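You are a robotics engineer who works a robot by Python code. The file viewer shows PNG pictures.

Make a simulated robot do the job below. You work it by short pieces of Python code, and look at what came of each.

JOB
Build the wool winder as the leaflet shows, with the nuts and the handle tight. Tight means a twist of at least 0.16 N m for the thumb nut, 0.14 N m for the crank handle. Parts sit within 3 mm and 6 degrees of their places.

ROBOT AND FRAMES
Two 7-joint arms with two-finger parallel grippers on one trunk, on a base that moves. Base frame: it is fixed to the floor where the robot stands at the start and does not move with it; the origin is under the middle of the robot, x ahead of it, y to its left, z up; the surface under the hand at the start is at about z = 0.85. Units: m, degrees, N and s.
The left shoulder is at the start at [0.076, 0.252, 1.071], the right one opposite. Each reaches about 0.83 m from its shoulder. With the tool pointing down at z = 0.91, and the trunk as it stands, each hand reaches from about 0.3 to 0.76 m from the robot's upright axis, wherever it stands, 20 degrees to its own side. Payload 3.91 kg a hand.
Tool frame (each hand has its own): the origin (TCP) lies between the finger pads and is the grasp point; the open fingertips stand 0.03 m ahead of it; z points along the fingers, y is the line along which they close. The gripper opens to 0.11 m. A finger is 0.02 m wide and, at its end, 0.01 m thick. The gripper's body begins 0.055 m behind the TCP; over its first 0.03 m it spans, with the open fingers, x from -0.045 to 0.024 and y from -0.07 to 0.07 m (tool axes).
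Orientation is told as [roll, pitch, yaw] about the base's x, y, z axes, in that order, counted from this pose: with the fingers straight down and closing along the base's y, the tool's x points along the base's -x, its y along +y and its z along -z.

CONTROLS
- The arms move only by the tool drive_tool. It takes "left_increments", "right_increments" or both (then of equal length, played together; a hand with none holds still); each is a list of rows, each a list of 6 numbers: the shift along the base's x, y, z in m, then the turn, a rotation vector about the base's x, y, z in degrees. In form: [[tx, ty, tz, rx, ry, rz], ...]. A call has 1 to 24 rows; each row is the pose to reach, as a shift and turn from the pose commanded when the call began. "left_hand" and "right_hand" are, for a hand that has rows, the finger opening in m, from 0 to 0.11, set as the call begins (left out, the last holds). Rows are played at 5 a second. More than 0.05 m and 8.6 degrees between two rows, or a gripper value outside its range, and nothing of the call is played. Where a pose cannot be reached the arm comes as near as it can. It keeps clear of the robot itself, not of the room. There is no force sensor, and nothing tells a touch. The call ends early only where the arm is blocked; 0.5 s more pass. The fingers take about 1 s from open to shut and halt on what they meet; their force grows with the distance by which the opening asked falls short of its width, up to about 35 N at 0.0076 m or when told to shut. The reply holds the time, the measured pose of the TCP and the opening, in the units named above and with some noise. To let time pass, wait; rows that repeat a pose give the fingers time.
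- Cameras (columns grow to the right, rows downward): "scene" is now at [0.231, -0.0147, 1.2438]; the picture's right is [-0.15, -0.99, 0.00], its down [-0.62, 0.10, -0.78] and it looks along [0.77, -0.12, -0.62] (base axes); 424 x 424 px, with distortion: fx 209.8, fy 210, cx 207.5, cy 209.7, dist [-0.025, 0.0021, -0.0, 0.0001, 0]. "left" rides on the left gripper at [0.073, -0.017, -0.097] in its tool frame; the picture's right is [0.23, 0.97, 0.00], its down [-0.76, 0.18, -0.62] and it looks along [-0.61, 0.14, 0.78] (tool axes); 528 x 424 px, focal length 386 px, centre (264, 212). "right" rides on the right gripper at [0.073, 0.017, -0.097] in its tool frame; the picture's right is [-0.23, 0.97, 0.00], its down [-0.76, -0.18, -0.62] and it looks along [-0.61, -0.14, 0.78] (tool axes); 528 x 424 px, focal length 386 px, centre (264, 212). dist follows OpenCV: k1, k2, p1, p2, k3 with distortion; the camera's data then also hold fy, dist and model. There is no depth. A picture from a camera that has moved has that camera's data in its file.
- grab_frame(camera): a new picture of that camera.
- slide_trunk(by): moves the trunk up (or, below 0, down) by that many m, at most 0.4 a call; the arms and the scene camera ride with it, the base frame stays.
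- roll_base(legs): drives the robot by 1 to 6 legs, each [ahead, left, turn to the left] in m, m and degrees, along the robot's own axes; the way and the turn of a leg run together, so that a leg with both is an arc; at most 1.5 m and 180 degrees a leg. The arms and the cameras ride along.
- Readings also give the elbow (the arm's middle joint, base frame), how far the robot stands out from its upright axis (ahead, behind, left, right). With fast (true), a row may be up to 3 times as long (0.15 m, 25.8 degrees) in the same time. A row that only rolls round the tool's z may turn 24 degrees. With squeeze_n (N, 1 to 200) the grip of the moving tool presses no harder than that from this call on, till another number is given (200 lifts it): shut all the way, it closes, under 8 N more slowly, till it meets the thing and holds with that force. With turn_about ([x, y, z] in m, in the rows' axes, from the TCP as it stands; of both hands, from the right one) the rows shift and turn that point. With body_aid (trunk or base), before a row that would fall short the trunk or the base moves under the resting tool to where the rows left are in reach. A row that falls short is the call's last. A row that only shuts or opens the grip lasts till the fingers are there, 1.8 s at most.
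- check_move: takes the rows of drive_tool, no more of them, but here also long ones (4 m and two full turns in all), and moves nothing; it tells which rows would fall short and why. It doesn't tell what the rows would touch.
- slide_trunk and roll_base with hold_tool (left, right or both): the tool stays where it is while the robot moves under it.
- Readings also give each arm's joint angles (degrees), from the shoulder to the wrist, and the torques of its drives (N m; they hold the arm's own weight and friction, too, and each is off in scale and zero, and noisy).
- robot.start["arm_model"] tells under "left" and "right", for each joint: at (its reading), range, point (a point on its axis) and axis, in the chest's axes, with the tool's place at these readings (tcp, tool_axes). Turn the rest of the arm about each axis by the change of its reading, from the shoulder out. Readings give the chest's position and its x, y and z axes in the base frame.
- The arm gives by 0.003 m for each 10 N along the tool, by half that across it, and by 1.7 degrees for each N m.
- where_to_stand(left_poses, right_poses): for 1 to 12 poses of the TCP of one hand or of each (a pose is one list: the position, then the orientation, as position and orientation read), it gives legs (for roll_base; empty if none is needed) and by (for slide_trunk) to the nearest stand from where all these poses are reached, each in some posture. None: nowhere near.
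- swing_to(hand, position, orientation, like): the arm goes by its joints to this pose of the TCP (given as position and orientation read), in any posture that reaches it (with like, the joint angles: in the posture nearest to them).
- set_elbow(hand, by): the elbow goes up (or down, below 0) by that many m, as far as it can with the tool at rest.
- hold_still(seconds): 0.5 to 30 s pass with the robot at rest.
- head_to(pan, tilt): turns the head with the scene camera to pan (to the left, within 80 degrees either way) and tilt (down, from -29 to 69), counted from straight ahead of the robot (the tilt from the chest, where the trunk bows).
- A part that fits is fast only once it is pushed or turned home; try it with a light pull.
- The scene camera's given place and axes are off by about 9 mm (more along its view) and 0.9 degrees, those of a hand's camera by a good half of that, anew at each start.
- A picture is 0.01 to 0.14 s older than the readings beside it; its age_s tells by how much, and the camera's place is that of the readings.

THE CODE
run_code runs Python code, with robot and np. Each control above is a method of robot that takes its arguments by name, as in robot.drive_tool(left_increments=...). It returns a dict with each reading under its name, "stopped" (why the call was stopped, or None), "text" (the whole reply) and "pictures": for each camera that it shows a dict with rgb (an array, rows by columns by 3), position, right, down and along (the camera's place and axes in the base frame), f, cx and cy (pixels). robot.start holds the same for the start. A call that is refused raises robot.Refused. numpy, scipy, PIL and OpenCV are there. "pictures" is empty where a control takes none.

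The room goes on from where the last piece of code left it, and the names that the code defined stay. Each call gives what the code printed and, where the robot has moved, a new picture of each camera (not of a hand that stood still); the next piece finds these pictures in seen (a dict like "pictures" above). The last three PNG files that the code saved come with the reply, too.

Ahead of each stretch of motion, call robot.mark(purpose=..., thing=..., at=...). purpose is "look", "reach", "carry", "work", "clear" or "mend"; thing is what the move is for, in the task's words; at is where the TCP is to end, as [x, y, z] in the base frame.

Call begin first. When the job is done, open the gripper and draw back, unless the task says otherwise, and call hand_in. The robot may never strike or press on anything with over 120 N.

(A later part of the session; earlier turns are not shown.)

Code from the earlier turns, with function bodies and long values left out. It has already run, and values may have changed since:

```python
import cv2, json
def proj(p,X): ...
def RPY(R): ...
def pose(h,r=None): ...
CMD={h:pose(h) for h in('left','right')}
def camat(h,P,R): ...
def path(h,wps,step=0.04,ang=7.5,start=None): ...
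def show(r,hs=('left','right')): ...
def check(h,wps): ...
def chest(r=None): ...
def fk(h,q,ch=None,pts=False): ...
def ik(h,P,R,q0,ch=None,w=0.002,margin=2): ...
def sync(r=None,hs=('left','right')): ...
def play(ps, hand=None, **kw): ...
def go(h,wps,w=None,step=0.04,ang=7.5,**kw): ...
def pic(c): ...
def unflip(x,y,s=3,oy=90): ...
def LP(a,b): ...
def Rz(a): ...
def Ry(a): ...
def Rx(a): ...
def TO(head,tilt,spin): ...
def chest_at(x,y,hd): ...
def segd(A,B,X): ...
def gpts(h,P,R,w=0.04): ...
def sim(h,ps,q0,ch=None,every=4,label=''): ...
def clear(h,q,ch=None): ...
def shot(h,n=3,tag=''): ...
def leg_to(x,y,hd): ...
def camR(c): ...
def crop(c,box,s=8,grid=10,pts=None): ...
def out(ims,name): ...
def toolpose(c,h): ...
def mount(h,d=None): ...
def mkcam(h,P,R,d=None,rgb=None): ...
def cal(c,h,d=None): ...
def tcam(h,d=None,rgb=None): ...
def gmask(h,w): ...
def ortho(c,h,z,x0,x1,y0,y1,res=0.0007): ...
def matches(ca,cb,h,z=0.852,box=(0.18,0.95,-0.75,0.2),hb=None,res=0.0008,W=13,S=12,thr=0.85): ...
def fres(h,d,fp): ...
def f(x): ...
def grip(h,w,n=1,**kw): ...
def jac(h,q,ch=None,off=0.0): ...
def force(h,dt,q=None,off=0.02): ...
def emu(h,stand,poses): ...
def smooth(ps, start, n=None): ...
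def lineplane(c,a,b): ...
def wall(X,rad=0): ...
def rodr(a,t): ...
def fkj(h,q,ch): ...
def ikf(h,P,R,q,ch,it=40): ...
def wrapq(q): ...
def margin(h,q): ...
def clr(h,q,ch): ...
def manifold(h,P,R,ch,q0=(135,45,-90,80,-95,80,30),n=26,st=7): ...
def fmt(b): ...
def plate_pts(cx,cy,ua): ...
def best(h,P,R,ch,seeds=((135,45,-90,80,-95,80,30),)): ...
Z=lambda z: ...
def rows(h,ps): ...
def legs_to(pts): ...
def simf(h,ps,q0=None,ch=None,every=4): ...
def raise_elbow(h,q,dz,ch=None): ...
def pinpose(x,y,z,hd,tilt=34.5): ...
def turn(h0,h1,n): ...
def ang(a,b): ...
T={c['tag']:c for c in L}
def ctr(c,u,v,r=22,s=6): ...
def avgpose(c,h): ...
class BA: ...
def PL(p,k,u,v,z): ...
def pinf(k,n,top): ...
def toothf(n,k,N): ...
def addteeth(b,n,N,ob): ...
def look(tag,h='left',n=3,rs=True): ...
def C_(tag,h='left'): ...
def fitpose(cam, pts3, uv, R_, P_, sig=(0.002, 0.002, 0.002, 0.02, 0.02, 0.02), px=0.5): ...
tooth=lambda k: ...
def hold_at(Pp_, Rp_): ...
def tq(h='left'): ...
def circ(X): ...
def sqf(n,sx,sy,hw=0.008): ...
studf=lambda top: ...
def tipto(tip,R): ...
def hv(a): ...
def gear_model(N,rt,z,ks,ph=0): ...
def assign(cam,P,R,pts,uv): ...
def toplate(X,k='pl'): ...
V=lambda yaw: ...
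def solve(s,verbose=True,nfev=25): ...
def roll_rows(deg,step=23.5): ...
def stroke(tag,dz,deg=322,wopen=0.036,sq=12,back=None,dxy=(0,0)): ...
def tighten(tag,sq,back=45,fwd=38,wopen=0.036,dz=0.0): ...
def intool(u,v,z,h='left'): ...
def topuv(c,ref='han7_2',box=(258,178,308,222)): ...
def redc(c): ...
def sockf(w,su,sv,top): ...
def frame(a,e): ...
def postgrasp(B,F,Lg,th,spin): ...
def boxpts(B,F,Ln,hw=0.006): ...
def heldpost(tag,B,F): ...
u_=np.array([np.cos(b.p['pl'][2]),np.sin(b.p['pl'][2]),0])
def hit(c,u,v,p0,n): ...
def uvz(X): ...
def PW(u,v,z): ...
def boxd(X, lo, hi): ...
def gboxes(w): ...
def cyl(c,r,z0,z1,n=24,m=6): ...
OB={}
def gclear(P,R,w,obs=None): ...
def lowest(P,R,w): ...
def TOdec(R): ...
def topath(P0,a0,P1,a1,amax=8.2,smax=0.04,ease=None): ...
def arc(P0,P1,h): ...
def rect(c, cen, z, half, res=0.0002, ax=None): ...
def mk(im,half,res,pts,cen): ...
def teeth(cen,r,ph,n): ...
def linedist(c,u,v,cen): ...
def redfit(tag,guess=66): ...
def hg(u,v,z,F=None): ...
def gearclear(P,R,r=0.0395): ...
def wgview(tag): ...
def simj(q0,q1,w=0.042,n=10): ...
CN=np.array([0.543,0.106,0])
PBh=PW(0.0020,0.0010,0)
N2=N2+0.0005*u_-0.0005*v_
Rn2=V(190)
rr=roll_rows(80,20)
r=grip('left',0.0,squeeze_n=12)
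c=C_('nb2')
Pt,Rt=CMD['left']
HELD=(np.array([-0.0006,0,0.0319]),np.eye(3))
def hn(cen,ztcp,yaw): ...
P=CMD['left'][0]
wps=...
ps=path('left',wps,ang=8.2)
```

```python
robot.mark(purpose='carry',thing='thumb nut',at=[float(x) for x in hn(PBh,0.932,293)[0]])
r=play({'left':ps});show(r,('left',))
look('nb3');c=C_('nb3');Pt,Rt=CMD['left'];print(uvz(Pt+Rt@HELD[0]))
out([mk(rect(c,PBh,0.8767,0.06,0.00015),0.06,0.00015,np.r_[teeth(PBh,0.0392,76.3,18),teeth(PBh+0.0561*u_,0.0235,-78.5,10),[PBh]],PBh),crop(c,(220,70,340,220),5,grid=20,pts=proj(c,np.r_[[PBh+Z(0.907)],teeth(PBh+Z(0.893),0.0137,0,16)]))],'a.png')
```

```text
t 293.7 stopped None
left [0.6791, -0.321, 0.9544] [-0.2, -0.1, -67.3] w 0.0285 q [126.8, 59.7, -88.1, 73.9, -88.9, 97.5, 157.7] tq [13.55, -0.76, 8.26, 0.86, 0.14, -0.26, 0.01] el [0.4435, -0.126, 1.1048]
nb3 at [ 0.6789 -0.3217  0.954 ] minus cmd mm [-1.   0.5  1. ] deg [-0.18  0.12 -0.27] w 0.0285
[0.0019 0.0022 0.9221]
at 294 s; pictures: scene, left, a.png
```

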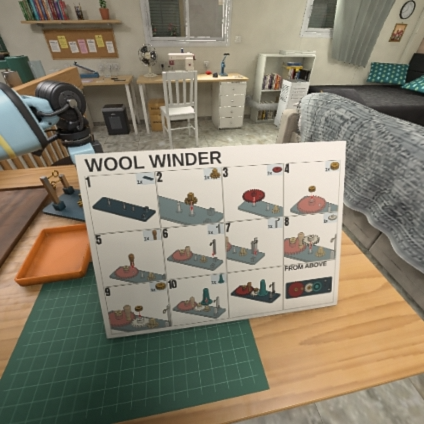

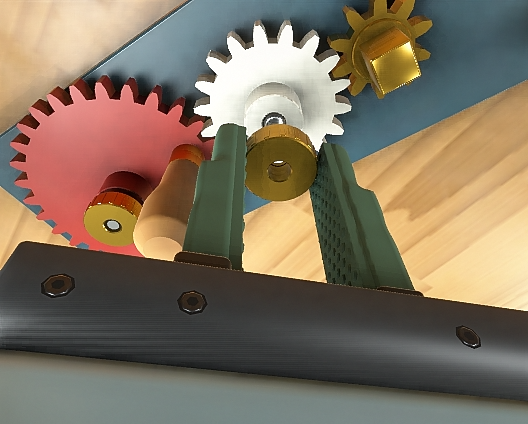

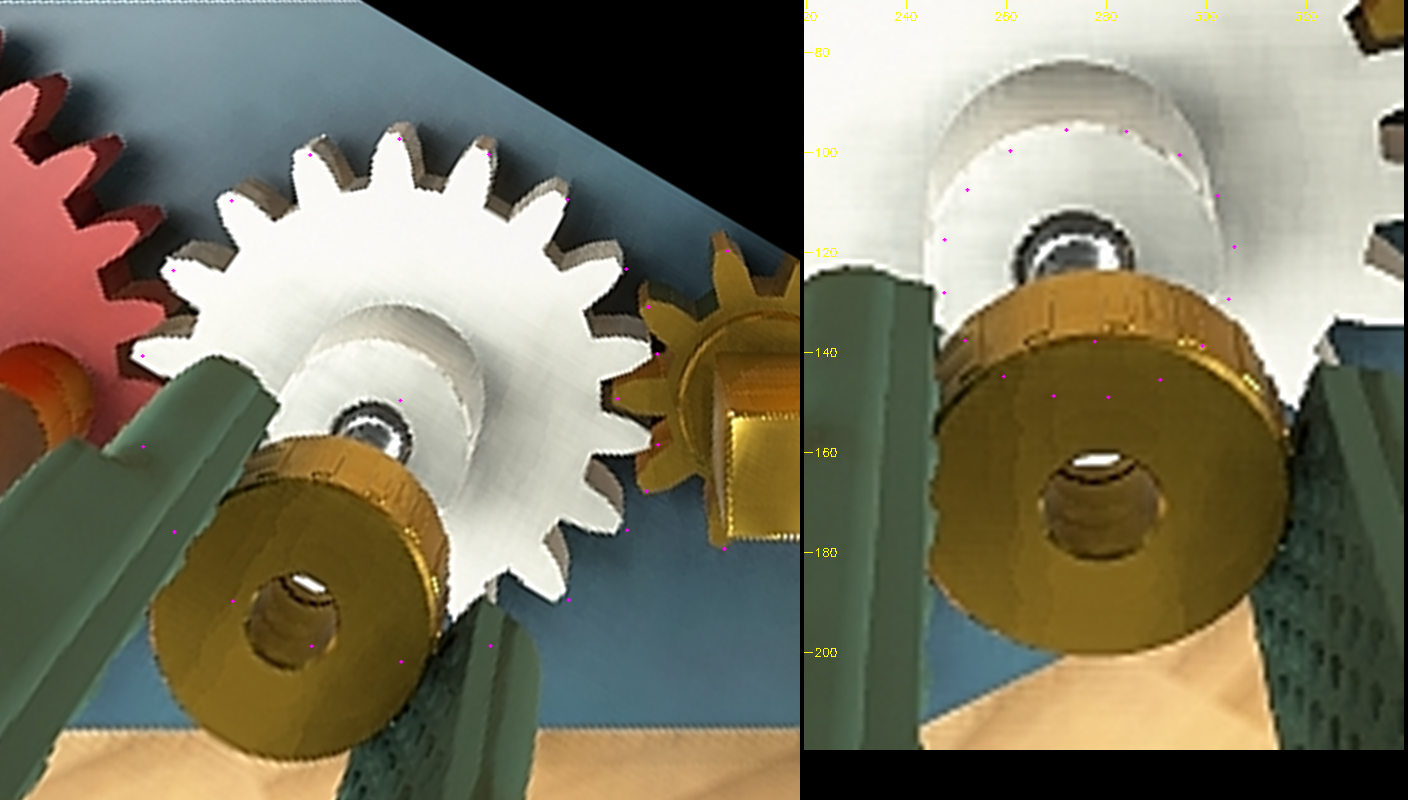

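```python
PBh=PW(0.0010,0.0016,0)
tq0=tq()
r=go('left',[(*hn(PBh,0.942,293),0.006),(*hn(PBh,0.9305,293),0.003)])
print(force('left',tq()-tq0).round(1),r['left_joint angles'])
look('nb4',rs=False);c=C_('nb4');Pt,Rt=T['nb4']['avg'];print(uvz(Pt+Rt@HELD[0]))
out([crop(C_(t),(230,95,330,215),5,grid=20) for t in('nb3','nb4','nutA5')],'a.png')
```

```text
[-0.7 -0.3 -2.1] [124.3, 59.7, -88.5, 74.3, -89.8, 95.0, 158.5]
nb4 at [ 0.6799 -0.3235  0.9316] minus cmd mm [ 0.9 -0.6  1.1] deg [ 0.28 -0.03  0.06] w 0.0285
[0.001  0.0006 0.8997]
at 296 s; pictures: scene, left, a.png
```

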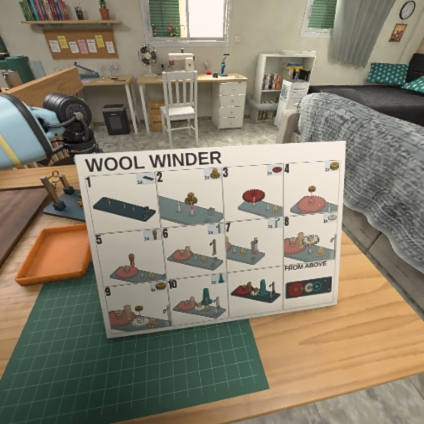

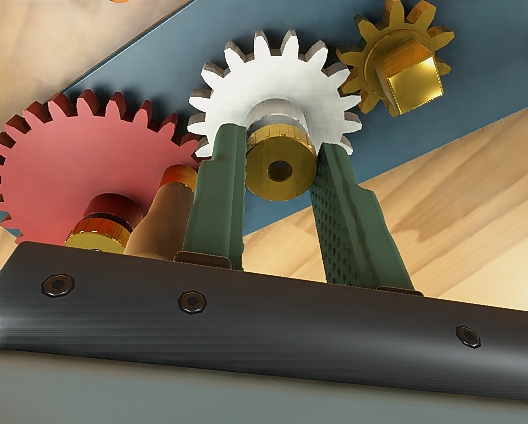

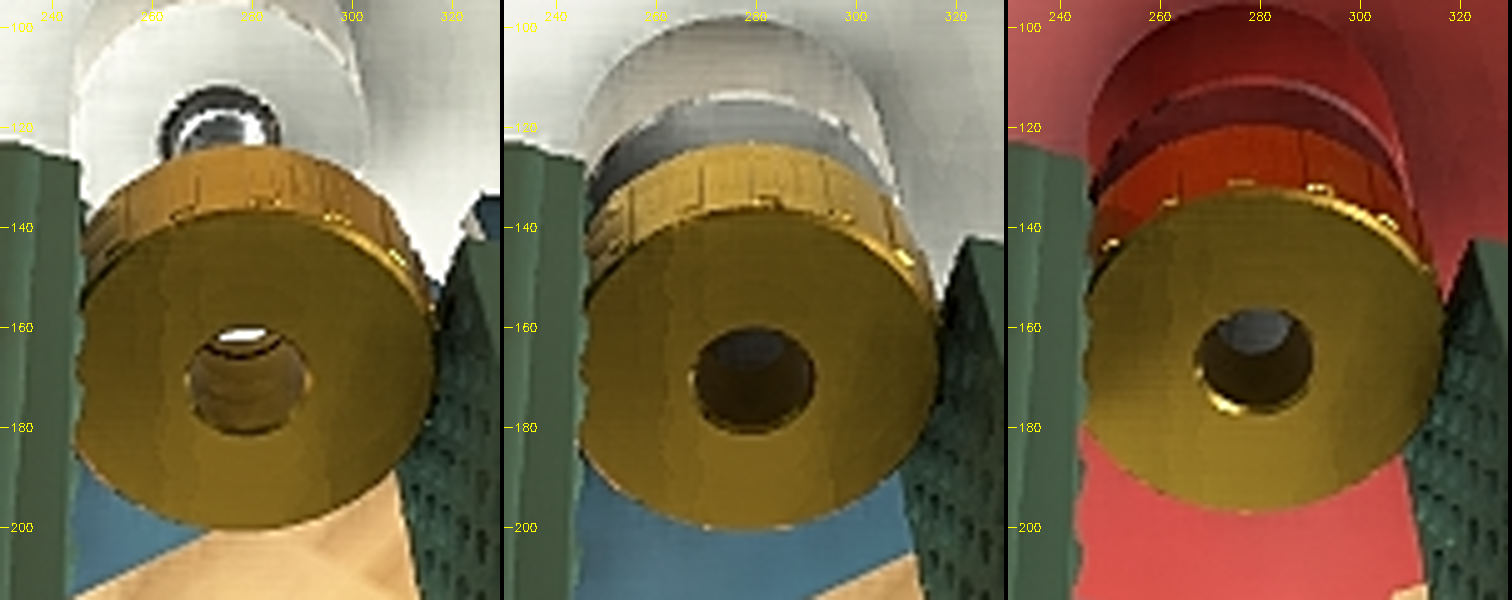

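```python
robot.mark(purpose='work',thing='thumb nut',at=[float(x) for x in hn(PBh,0.927,293)[0]])
n=14;ps=[hn(PBh,0.9300-0.0014*i/n,293-320*i/n) for i in range(1,n+1)]
try:
    r=play({'left':ps})
except robot.Refused as e:
    print('refused',e);P=CMD['left'][0]+Z(-0.0015);r=play({'left':[(P,CMD['left'][1])]+[(P,p[1]) for p in ps]})
print(force('left',tq()-tq0).round(1),tq(),r['left_joint angles'])
look('nb5',rs=False);c=C_('nb5');Pt,Rt=T['nb5']['avg'];print(uvz(Pt+Rt@HELD[0]))
out([crop(C_(t),(230,95,330,215),5,grid=20) for t in('nb4','nb5','nutA6')],'a.png')
```

```text
[-1.6 -0.3 -4. ] [11.79 -1.56  6.38  1.01  0.42 -0.04 -0.03] [122.8, 59.8, -86.5, 74.7, -90.8, 95.2, -161.4]
nb5 at [ 0.6801 -0.3239  0.9299] minus cmd mm [ 1.4 -0.8  1.3] deg [ 0.25 -0.25 -0.09] w 0.0285
[ 0.001 -0.     0.898]
at 299 s; pictures: scene, left, a.png
```

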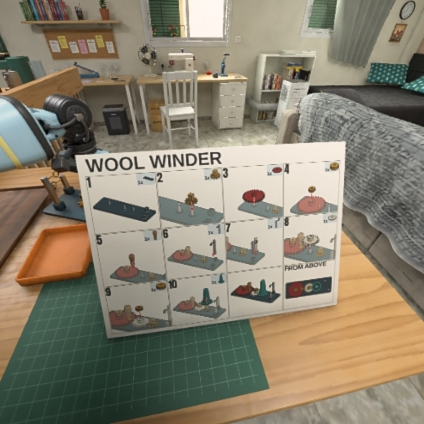

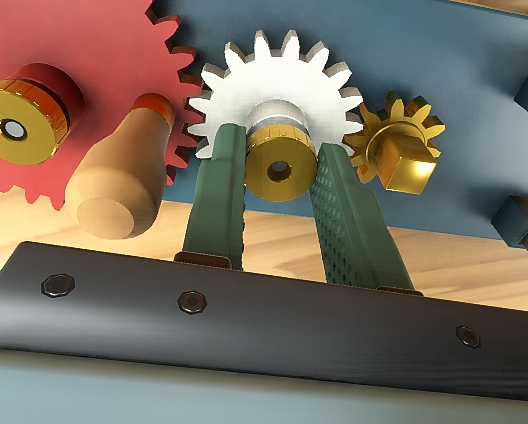

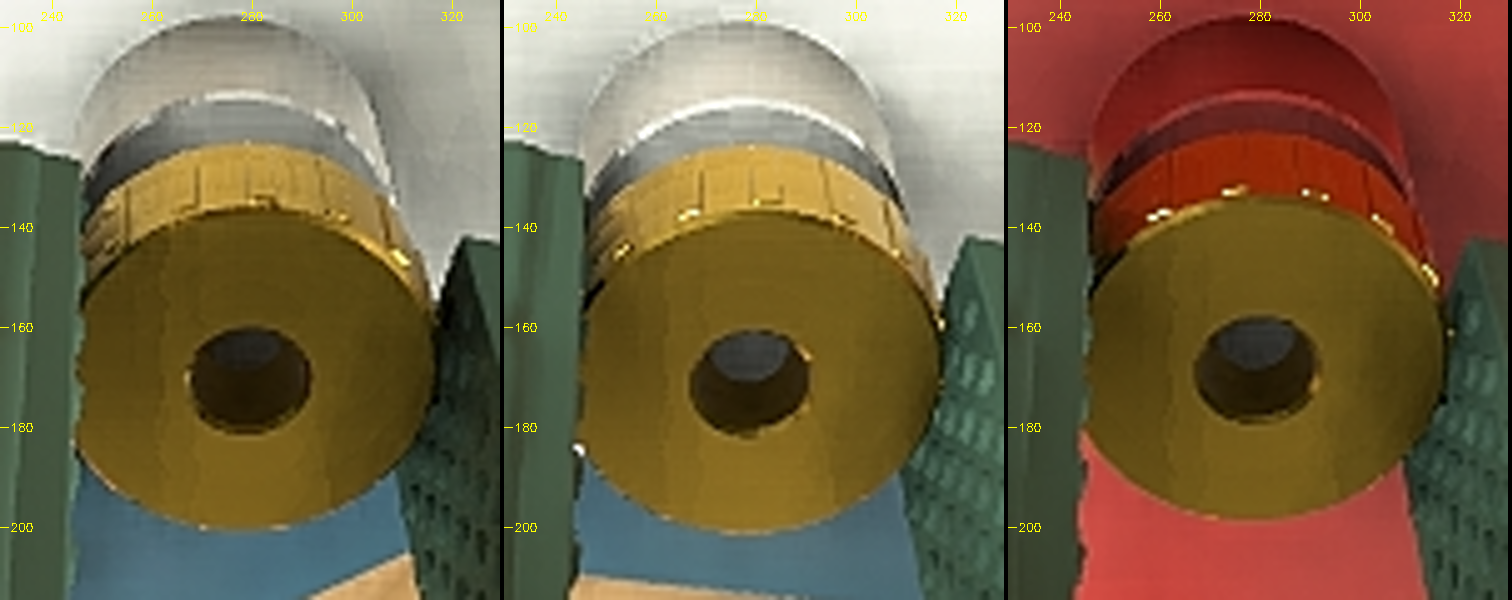

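```python
PBs=PW(0.0010,0.0005,0)
def stroke2(tag,z=0.928,deg=320,sq=12,y0=293):
    P,R=CMD['left'];cur=STK['yaw'];n=int(np.ceil(abs(y0-cur)/23.5));P1=PBs+Z(z)
    ps=[(P,R),(P1,R)]+[(P1,V(cur+(y0-cur)*i/n)) for i in range(1,n+1)]
    r=play({'left':ps},{'left':0.036});t_open=tq()
    r=grip('left',0.0,squeeze_n=sq);w=r['left_width']
    n=int(np.ceil(deg/23.5));r=play({'left':[(P1+Z(-0.00125*deg/360*i/n),V(y0-deg*i/n)) for i in range(1,n+1)]});STK['yaw']=y0-deg
    look(tag,rs=False);print('  w',w,r['left_width'],'q7',r['left_joint angles'][6],'t7',t_open[6],tq()[6],'F',force('left',tq()-t_open).round(1),r['stopped'])
    return tq()[6]
STK={'yaw':293-320}
tags=[]
for i in range(3):
    t7=stroke2('nb6_%d'%i,z=0.929-0.0005*i);tags.append('nb6_%d'%i)
    if t7<-0.1: break
out([crop(C_(t),(230,95,330,215),5,grid=20) for t in tags],'a.png')
```

```text
nb6_0 at [ 0.681  -0.3238  0.9285] minus cmd mm [0.8 0.  0.6] deg [ 0.46  0.18 -0.12] w 0.0284
  w 0.0285 0.0284 q7 -161.9 t7 -0.04 -0.05 F [ 3.1 -0.1  0.5] None
nb6_1 at [ 0.6817 -0.3247  0.9279] minus cmd mm [ 1.4 -0.8  0.5] deg [ 0.39  0.01 -0.17] w 0.0283
  w 0.0281 0.0283 q7 -162.0 t7 -0.03 -0.03 F [ 2.6 -0.6 -1.3] None
nb6_2 at [ 0.6812 -0.3252  0.9266] minus cmd mm [ 1.  -1.3 -0.3] deg [ 0.24 -0.03  0.02] w 0.0284
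  w 0.0285 0.0284 q7 -161.6 t7 0.05 0.01 F [-0.7 -0.9  0.1] None
at 324 s; pictures: scene, left, a.png
```

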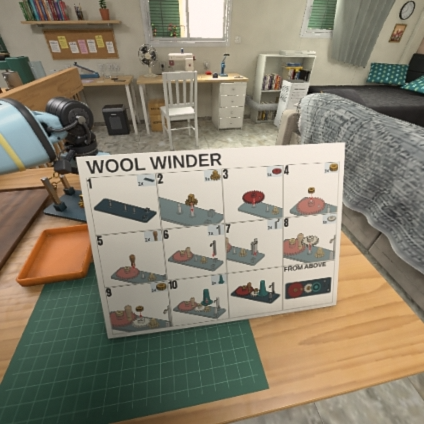

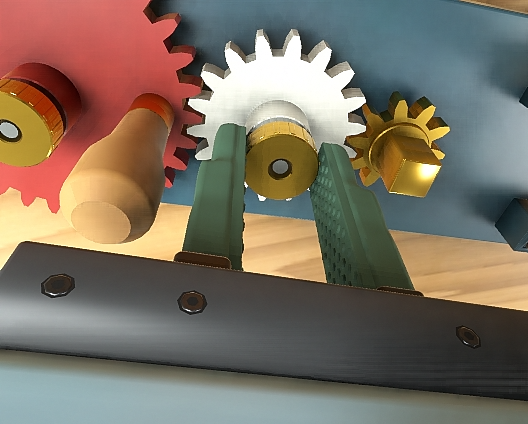

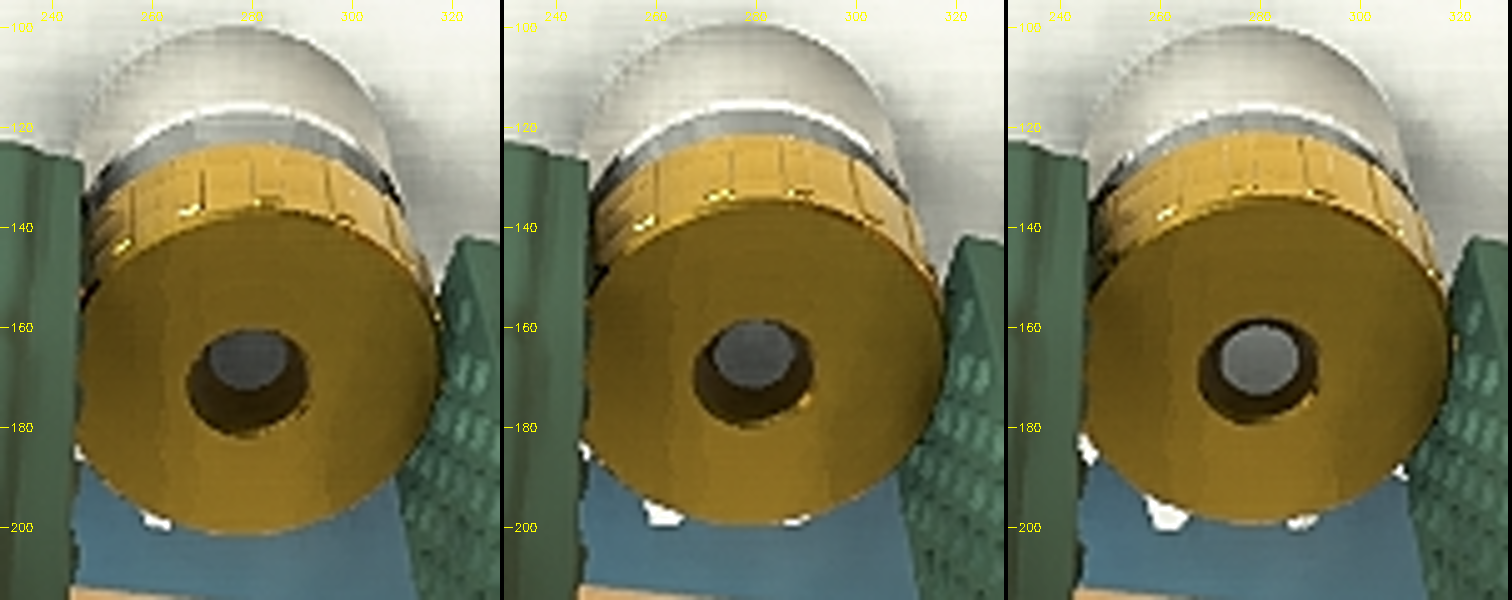

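```python
PBs=PBs+np.array([0.0006,-0.0005,0])
tags=[]
for i in range(2):
    t7=stroke2('nb7_%d'%i,z=0.928);tags.append('nb7_%d'%i)
    if t7<-0.085: break
out([crop(C_(t),(230,95,330,215),5,grid=20) for t in tags+['nutA9b']],'a.png')
```

```text
nb7_0 at [ 0.6827 -0.3255  0.9272] minus cmd mm [ 1.9 -1.1  0.3] deg [ 0.29 -0.41  0.19] w 0.0279
  w 0.0285 0.0279 q7 -161.4 t7 0.0 -0.07 F [-1.5  0.7 -0. ] None
nb7_1 at [ 0.6819 -0.3247  0.9262] minus cmd mm [ 1.  -0.4 -0.7] deg [0.29 0.11 0.2 ] w 0.0278
  w 0.0287 0.0278 q7 -161.6 t7 -0.03 0.06 F [ 0.6 -2.5 -0.5] None
at 340 s; pictures: scene, a.png
```

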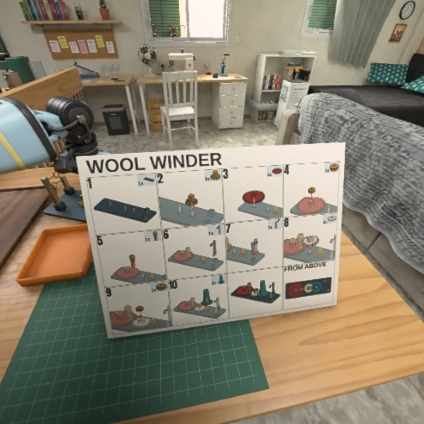

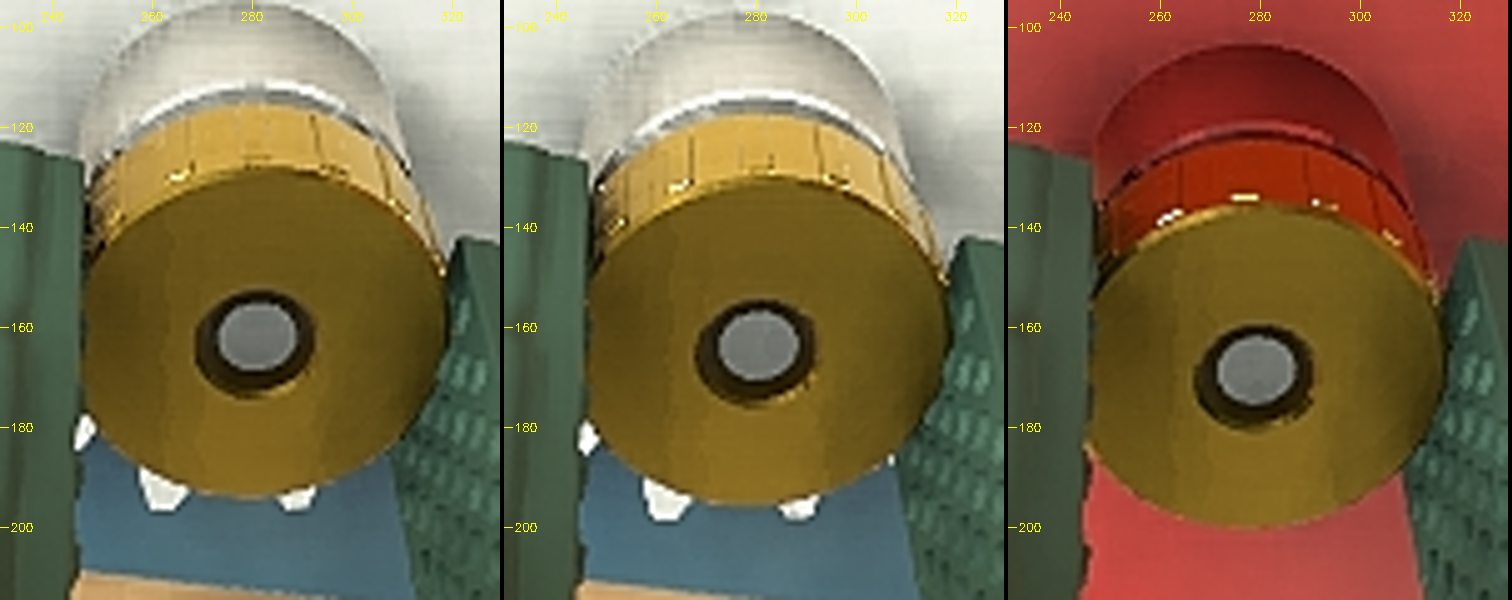

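```python
PBs=PW(0.0010,0.0003,0)
P,R=CMD['left'];P1=PBs+Z(0.9275);y0=STK['yaw']
r=play({'left':[(P,R),(P1,R),(P1,V(y0+22)),(P1,V(y0+45))]},{'left':0.036});t_open=tq()[6]
r=grip('left',0.0,squeeze_n=25);look('nb8a',rs=False);t_closed=tq()[6]
r=play({'left':roll_rows(38,8)});t1=tq()[6];look('nb8b',rs=False);STK['yaw']=y0+7
print('t7 open',t_open,'closed',t_closed,'end',t1,'w',r['left_width'],'q7',r['left_joint angles'][6])
out([crop(C_(t),(230,95,330,215),5,grid=20) for t in('nb8a','nb8b')],'a.png')
```

```text
nb8a at [ 0.6815 -0.3248  0.9269] minus cmd mm [ 1.1 -0.8 -0.6] deg [0.4  0.33 0.05] w 0.0286
nb8b at [ 0.6815 -0.3252  0.9271] minus cmd mm [ 1.1 -1.3 -0.4] deg [0.1  0.05 0.34] w 0.0285
t7 open 0.02 closed -0.03 end -0.16 w 0.0285 q7 -154.4
at 344 s; pictures: scene, left, a.png
```

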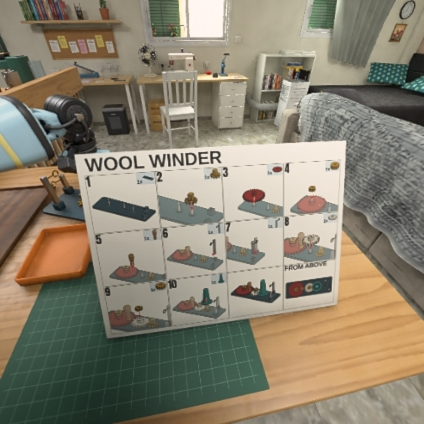

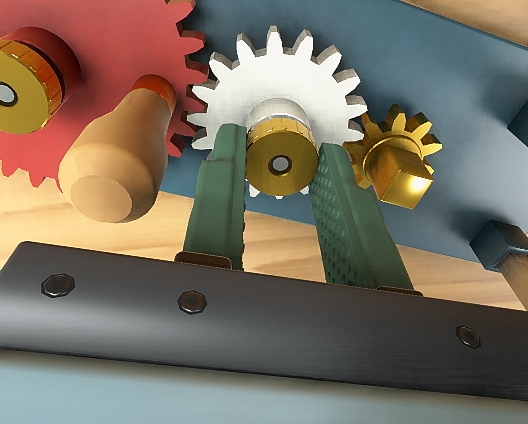

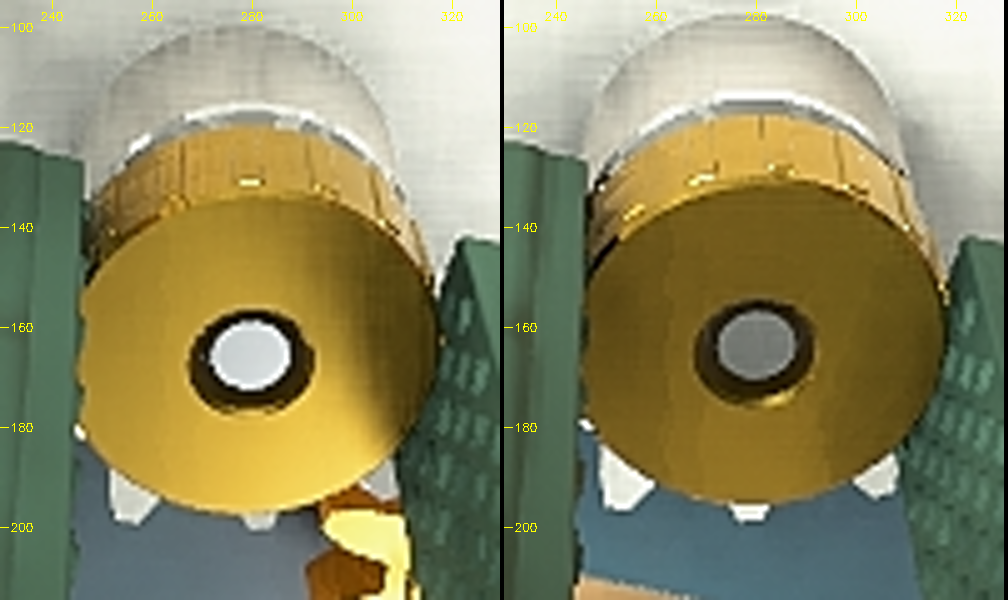

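```python
r=grip('left',0.0,squeeze_n=34);print('closed',tq()[6],r['left_width'])
for i in range(4):
    r=play({'left':roll_rows(3.2,4)});STK['yaw']-=3.2;print(i,tq()[6],r['left_width'],r['left_joint angles'][6])
    if tq()[6]<-0.29: break
look('nb9',rs=False)
out([crop(C_(t),(230,95,330,215),5,grid=20) for t in('nb8a','nb8b','nb9')],'a.png')
```

```text
closed 0.03 0.0278
0 -0.06 0.0277 -157.5
1 -0.29 0.0279 -160.8
2 -0.41 0.0279 -163.5
nb9 at [ 0.6816 -0.3261  0.9268] minus cmd mm [ 1.1 -2.1 -0.7] deg [0.01 0.07 0.96] w 0.0279
at 346 s; pictures: scene, left, a.png
```

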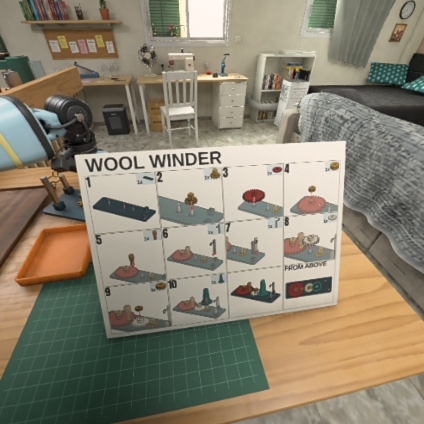

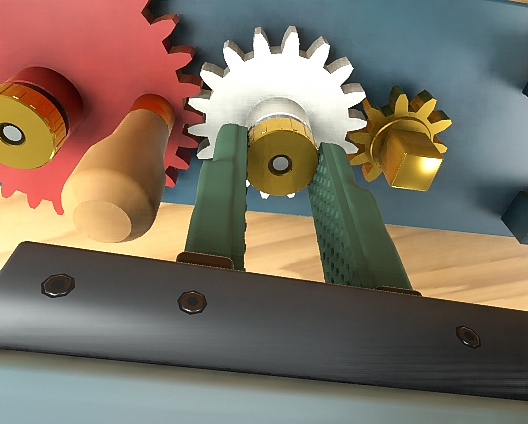

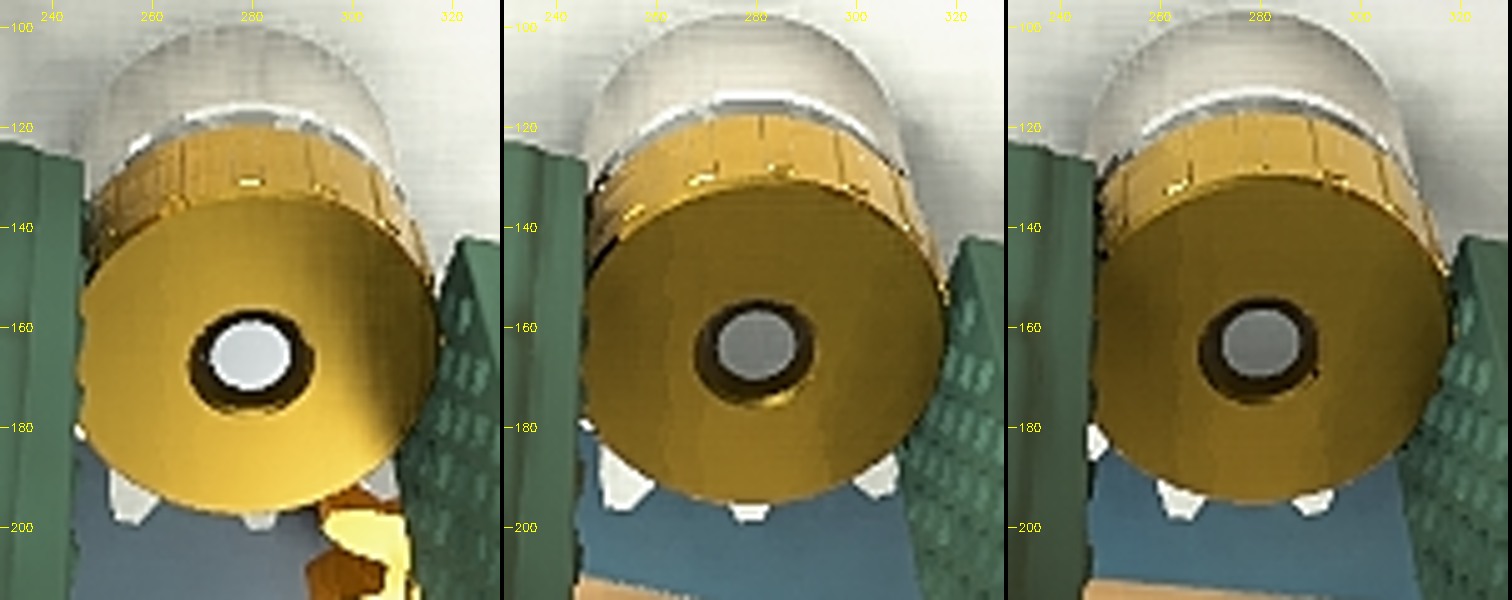

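```python
vis=[]
for t in T:
    if 'avg' not in T[t]: continue
    try: c=C_(t)
    except Exception: continue
    X=CN+Z(0.90);d=X-c['position'];p=proj(c,X)
    if d@c['along']>0 and -20<p[0]<548 and -20<p[1]<260: vis.append((t,p.round().tolist(),round(float(np.linalg.norm(d)),3)))
print(vis)
ims=[]
for t,p,d in vis[:6]:
    c=C_(t);hw=int(0.075/d*386);ims.append(crop(c,(p[0]-hw,p[1]-hw,p[0]+hw,p[1]+hw),500/(2*hw),grid=0))
out(ims[:3],'a.png')
if len(ims)>3: out(ims[3:],'b.png')
sp=shot('scene',5,'leaf_last');out([crop(sp,(150,270,350,340),7,grid=0)],'c.png')
```

```text
[('start', [249.0, 20.0], 0.308), ('LL2', [489.0, 173.0], 0.421), ('tray', [122.0, 6.0], 0.407), ('pin0', [460.0, 115.0], 0.232), ('pin2', [401.0, 235.0], 0.217), ('han0', [95.0, 88.0], 0.203), ('han1', [56.0, 132.0], 0.166), ('han2', [55.0, 134.0], 0.167)]
at 346 s; pictures: a.png, b.png, c.png
```

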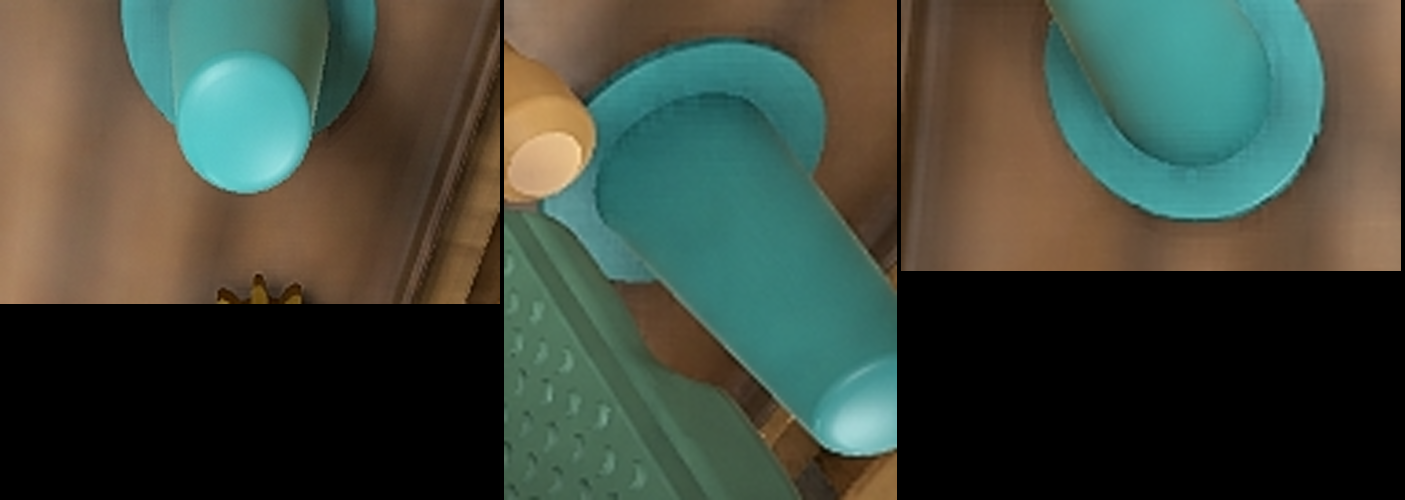

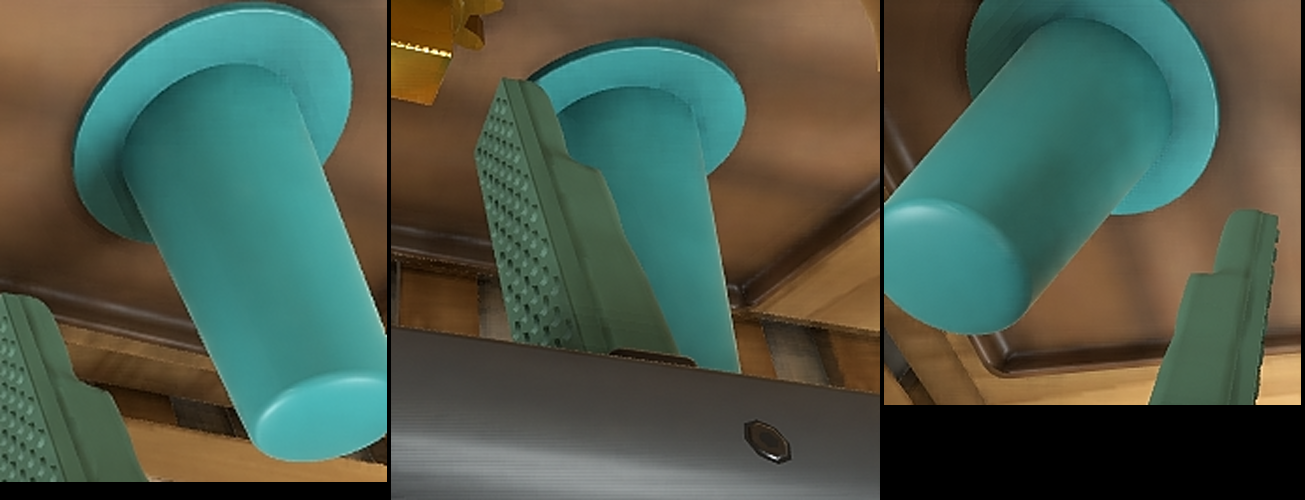

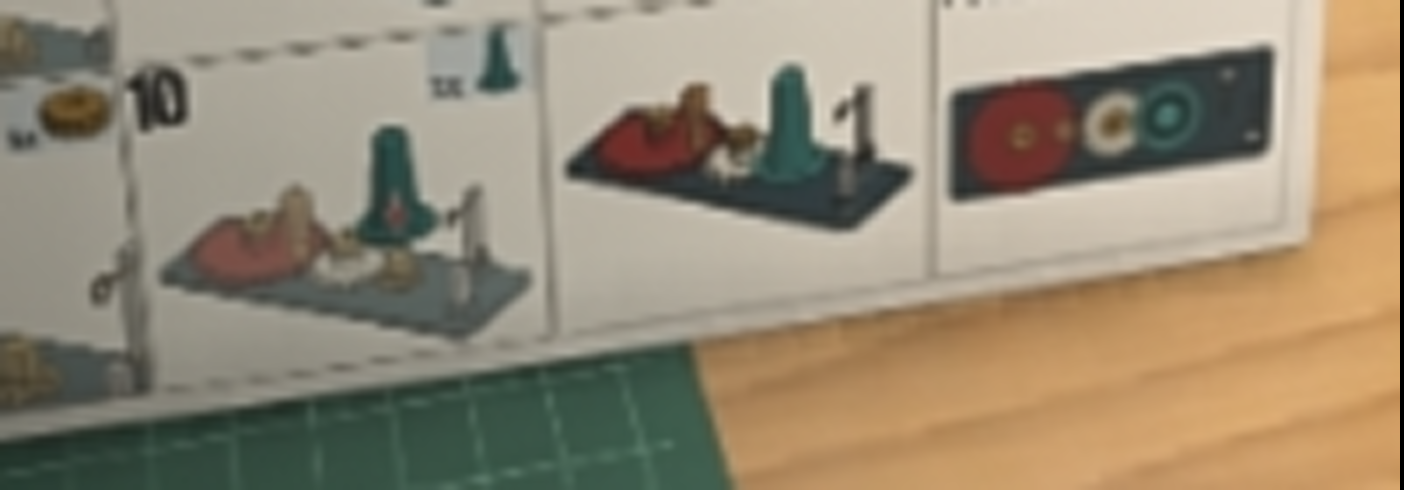

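```python
from scipy.optimize import least_squares
from scipy.ndimage import distance_transform_edt as edt,map_coordinates
def tealmask(im):
    im=im.astype(float);R_,G_,B_=im[...,0],im[...,1],im[...,2]
    return (B_>R_*1.25+5)&(G_>R_*1.25+5)&(B_>G_*0.88)&(G_>B_*0.93)
def conesil(c,O,A,prof,sc=4):
    e1=np.cross(A,[0.3,0.9,0.1]);e1/=np.linalg.norm(e1);e2=np.cross(A,e1);a=np.linspace(0,2*np.pi,72,endpoint=False)
    m=np.zeros((424*sc,528*sc),np.uint8)
    for seg in prof:
        X=np.concatenate([O+z*A+r*(np.cos(a)[:,None]*e1+np.sin(a)[:,None]*e2) for r,z in seg])
        p=((proj(c,X)+.5)*sc-.5)*16;cv2.fillConvexPoly(m,cv2.convexHull(p.round().astype(np.int32)),255,cv2.LINE_8,4)
    return cv2.resize(m,(528,424),interpolation=cv2.INTER_AREA)/255.
def cprof(rf,tf,r0,r1,h): return [[(rf,0),(rf,tf)],[(r0,tf),(r1,h-0.004),(r1-0.003,h-0.001),(r1-0.008,h)]]
tags=['start','pin0','han0','han1','tray','LL2'];M={};VAL={}
for t in tags:
    c=C_(t);im=c['rgb'].astype(float);m=tealmask(c['rgb'])
    near=cv2.dilate((conesil(c,CN+Z(0.855),np.array([0,0,1.]),cprof(.038,.003,.025,.0145,.1))>0).astype(np.uint8),np.ones((31,31)))>0
    brown=(im[...,0]>im[...,2]*1.15)
    M[t]=cv2.GaussianBlur(m.astype(float),(0,0),1.2);VAL[t]=cv2.erode((near&(cv2.dilate((m|brown).astype(np.uint8),np.ones((3,3)))>0)).astype(np.uint8),np.ones((7,7)))>0
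def resid(x):
    return np.concatenate([(cv2.GaussianBlur(conesil(C_(t),np.array([x[0],x[1],0.855]),np.array([0,0,1.]),cprof(x[2],0.003,x[3],x[4],x[5])),(0,0),1.2)-M[t])[VAL[t]] for t in tags])
s=least_squares(lambda y:resid(y*1e-3),np.array([543,106,38,25,15,100.]),diff_step=None,jac=lambda y:np.stack([(resid((y+0.2*e)*1e-3)-resid((y-0.2*e)*1e-3))/0.4 for e in np.eye(6)],1),max_nfev=15)
print(s.x);CX_=s.x*1e-3
ims=[]
for t in('pin0','han0','han1'):
    c=C_(t);m=conesil(c,np.array([CX_[0],CX_[1],0.855]),np.array([0,0,1.]),cprof(CX_[2],0.003,*CX_[3:]));im=c['rgb'].copy();im[cv2.morphologyEx((m>.5).astype(np.uint8),cv2.MORPH_GRADIENT,np.ones((2,2)))>0]=(255,0,255);ims.append(im[:260])
out(ims,'a.png')
```

```text
[543.8266 106.0303  37.5274  23.132   14.6695 110.0255]
at 346 s; pictures: a.png
```

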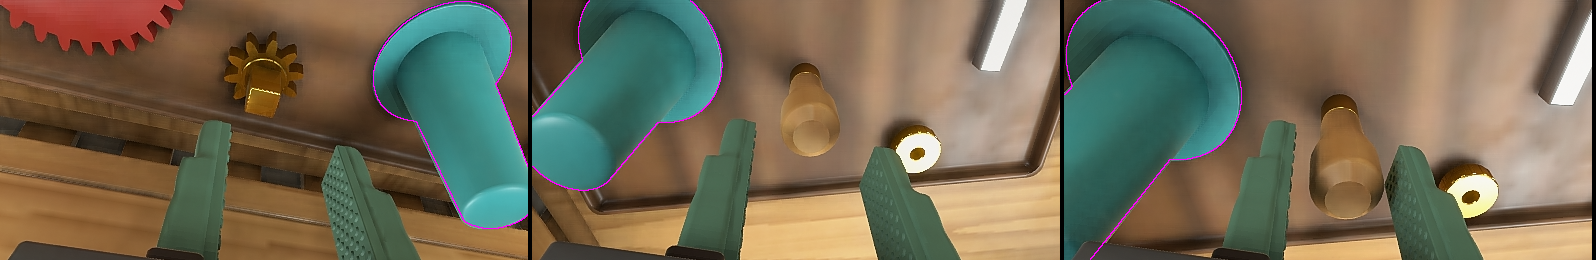

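```python
CN=np.array([CX_[0],CX_[1],0])
OB['cone']=np.r_[cyl(CN,0.0376,0.855,0.859),np.concatenate([cyl(CN,0.0231-(z-0.858)/0.103*0.0085,z,z,24,1) for z in np.linspace(0.858,0.965,22)]),[CN+Z(0.965)]]
OB['pinB']=np.r_[cyl(PW(0.001,0,0),0.0148,0.877,0.9075),cyl(PW(0,0,0),0.039,0.868,0.877)]
P,R=CMD['left'];y0=STK['yaw'];print(y0,TOdec(R))
psA=[(P,R)]*2+path('left',[(P+Z(0.028),R,0.015)])
wps=[(PW(0.0,0.045,0.972),V(y0+15)),(np.array([0.58,-0.18,0.968]),V(30)),(np.array([0.546,-0.03,0.95]),V(78)),(CN+[0,-0.06,0.938],V(90))]
psB=path('left',wps,start=psA[-1],ang=8.2)
psC=path('left',[(CN+Z(0.931),V(90),0.02)],start=psB[-1])
for ps_,w in((psA,0.036),(psB,0.062),(psC,0.062)):
    print([ (lambda g:(lambda k:(k,float(g[k][1])))(min(g,key=lambda k:g[k][1])))(gclear(P,R,w)) for P,R in ps_])
simf('left',psA+psB+psC,every=3);print(len(psA+psB+psC),check('left',(psA+psB+psC)[3:][-24:]))
```

```text
-29.599999999999998 (np.float64(0.0), np.float64(0.0), np.float64(-29.60000000000001))
[('pinB', 3.2), ('pinB', 3.2), ('pinB', 5.1), ('crank', 11.3)]
[('crank', 2.9), ('crank', 17.8), ('crank', 37.9), ('pinB', 51.5), ('pinB', 63.4), ('tall', 71.4), ('tall', 70.6), ('tall', 65.7), ('tall', 65.4), ('tall', 78.2), ('tall', 96.4), ('tall', 110.1), ('cone', 99.2), ('cone', 83.6), ('cone', 51.1), ('cone', 28.0)]
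[('cone', 26.3), ('cone', 17.6), ('cone', 12.3), ('cone', 11.5)]
2 [ 0.68  -0.324  0.942] [ 125   59  -88   74  -90   96 -164]  m 8 j7 leaf 0.109 wall 0.255 [ 0.444 -0.128  1.098]
5 [ 0.639 -0.307  0.972] [ 128   66  -87   86  -88  100 -144]  m 15 j6 leaf 0.078 wall 0.220 [ 0.425 -0.092  1.105]
8 [ 0.61  -0.243  0.97 ] [ 129   78  -86   95  -87  101 -124]  m 14 j6 leaf 0.096 wall 0.166 [ 0.387 -0.039  1.099]
11 [ 0.58  -0.18   0.968] [ 130   88  -86  101  -87  102 -107]  m 13 j6 leaf 0.126 wall 0.123 [0.341 0.004 1.091]
14 [ 0.563 -0.105  0.959] [129  98 -86 100 -89 102 -93]  m 13 j6 leaf 0.185 wall 0.093 [0.295 0.033 1.082]
17 [ 0.546 -0.03   0.95 ] [129 106 -86  96 -91 102 -81]  m 13 j6 leaf 0.251 wall 0.074 [0.255 0.051 1.076]
20 [0.544 0.061 0.936] [129 108 -87  83 -94 100 -85]  m 15 j6 leaf 0.251 wall 0.069 [0.24  0.057 1.074]
23 [0.544 0.106 0.931] [128 108 -87  74 -95  99 -94]  m 16 j6 leaf 0.251 wall 0.031 [0.243 0.056 1.075]
24 every row is in reach
at 346 s; pictures: scene
```

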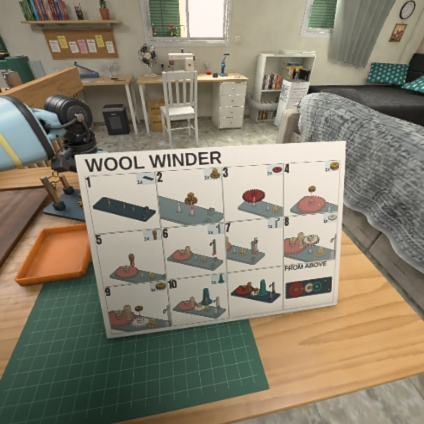

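```python
robot.mark(purpose='clear',thing='thumb nut',at=[float(x) for x in psB[1][0]])
r=play({'left':psA+psB[:2]},{'left':0.036})
look('nutB_on',rs=False)
robot.mark(purpose='reach',thing='cone',at=[float(x) for x in CN+Z(0.931)])
r=play({'left':psB[2:]},{'left':0.062});show(r,('left',))
look('co0');c=C_('co0')
def conview(c,O,A=np.array([0,0,1.])):
    m=conesil(c,O,A,cprof(CX_[2],0.003,*CX_[3:]));im=c['rgb'].copy();im[cv2.morphologyEx((m>.5).astype(np.uint8),cv2.MORPH_GRADIENT,np.ones((2,2)))>0]=(255,0,255);return crop(im,(0,0,528,330),2,grid=50)
out([conview(c,CN+Z(0.855))],'a.png');out([crop(C_('nutB_on'),(0,0,528,300),2,grid=50)],'b.png')
```

```text
nutB_on at [ 0.6386 -0.3096  0.971 ] minus cmd mm [-0.6 -2.8 -1. ] deg [0.36 0.03 0.12] w 0.0354
t 351.7 stopped None
left [0.5409, 0.0428, 0.9387] [0.2, 0.3, 90.3] w 0.0625 q [126.3, 108.5, -85.0, 85.9, -92.2, 100.0, -81.8] tq [-0.43, -1.01, 8.36, 1.23, 0.17, -0.27, 0.03] el [0.2382, 0.0541, 1.078]
co0 at [0.5418 0.0428 0.9382] minus cmd mm [-2.  -3.2  0.2] deg [-0.26  0.21  0.31] w 0.0625
at 352 s; pictures: scene, left, a.png, b.png
```

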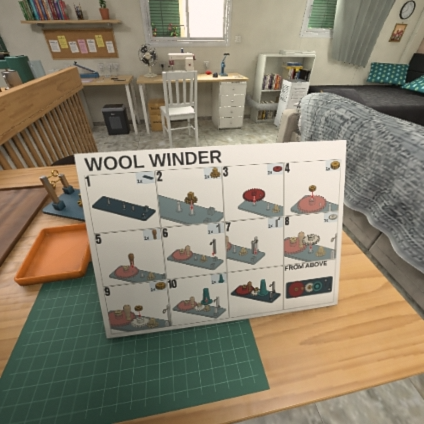

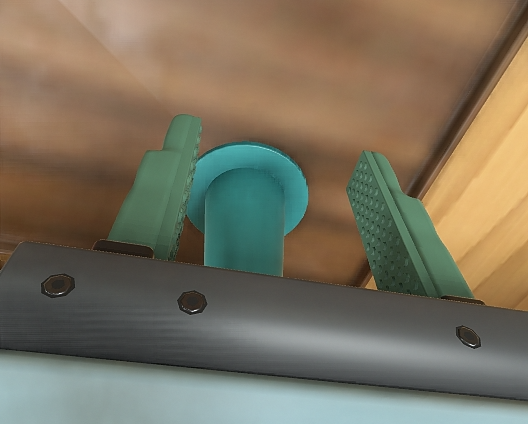

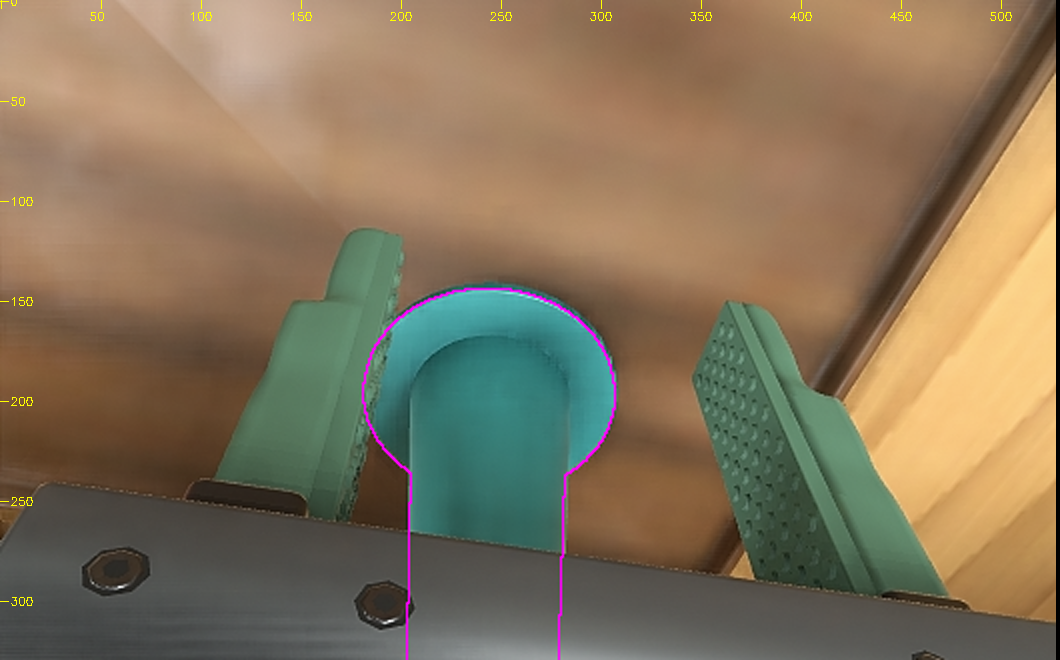

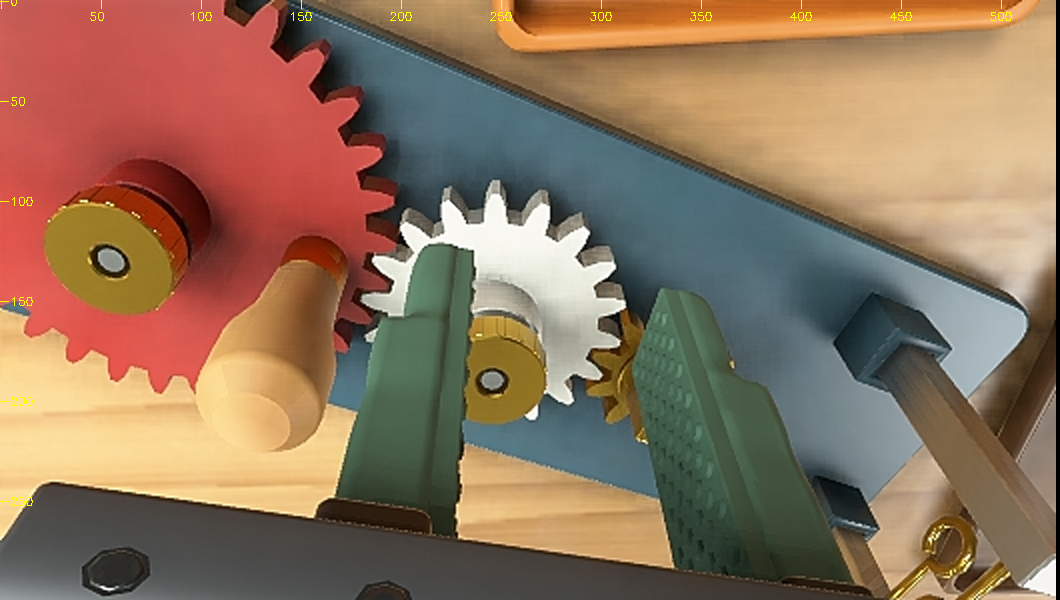

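```python
CN=CN+np.array([0,-0.0005,0])
r=go('left',[(CN+[0,-0.012,0.932],V(90),0.018),(CN+Z(0.931),V(90),0.007)]);show(r,('left',))
look('co1',rs=False)
out([conview(C_('co1'),CN+Z(0.855))],'a.png')
```

```text
t 353.2 stopped None
left [0.5481, 0.1078, 0.9284] [0.2, -0.2, 89.9] w 0.0625 q [126.4, 107.2, -86.0, 72.4, -94.5, 98.4, -94.6] tq [-1.23, -2.68, 8.16, 1.11, 0.18, -0.24, 0.0] el [0.2461, 0.053, 1.0765]
co1 at [0.5477 0.1076 0.9288] minus cmd mm [ 3.9  2.1 -2.2] deg [ 0.2   0.2  -0.12] w 0.0625
at 353 s; pictures: scene, left, a.png
```

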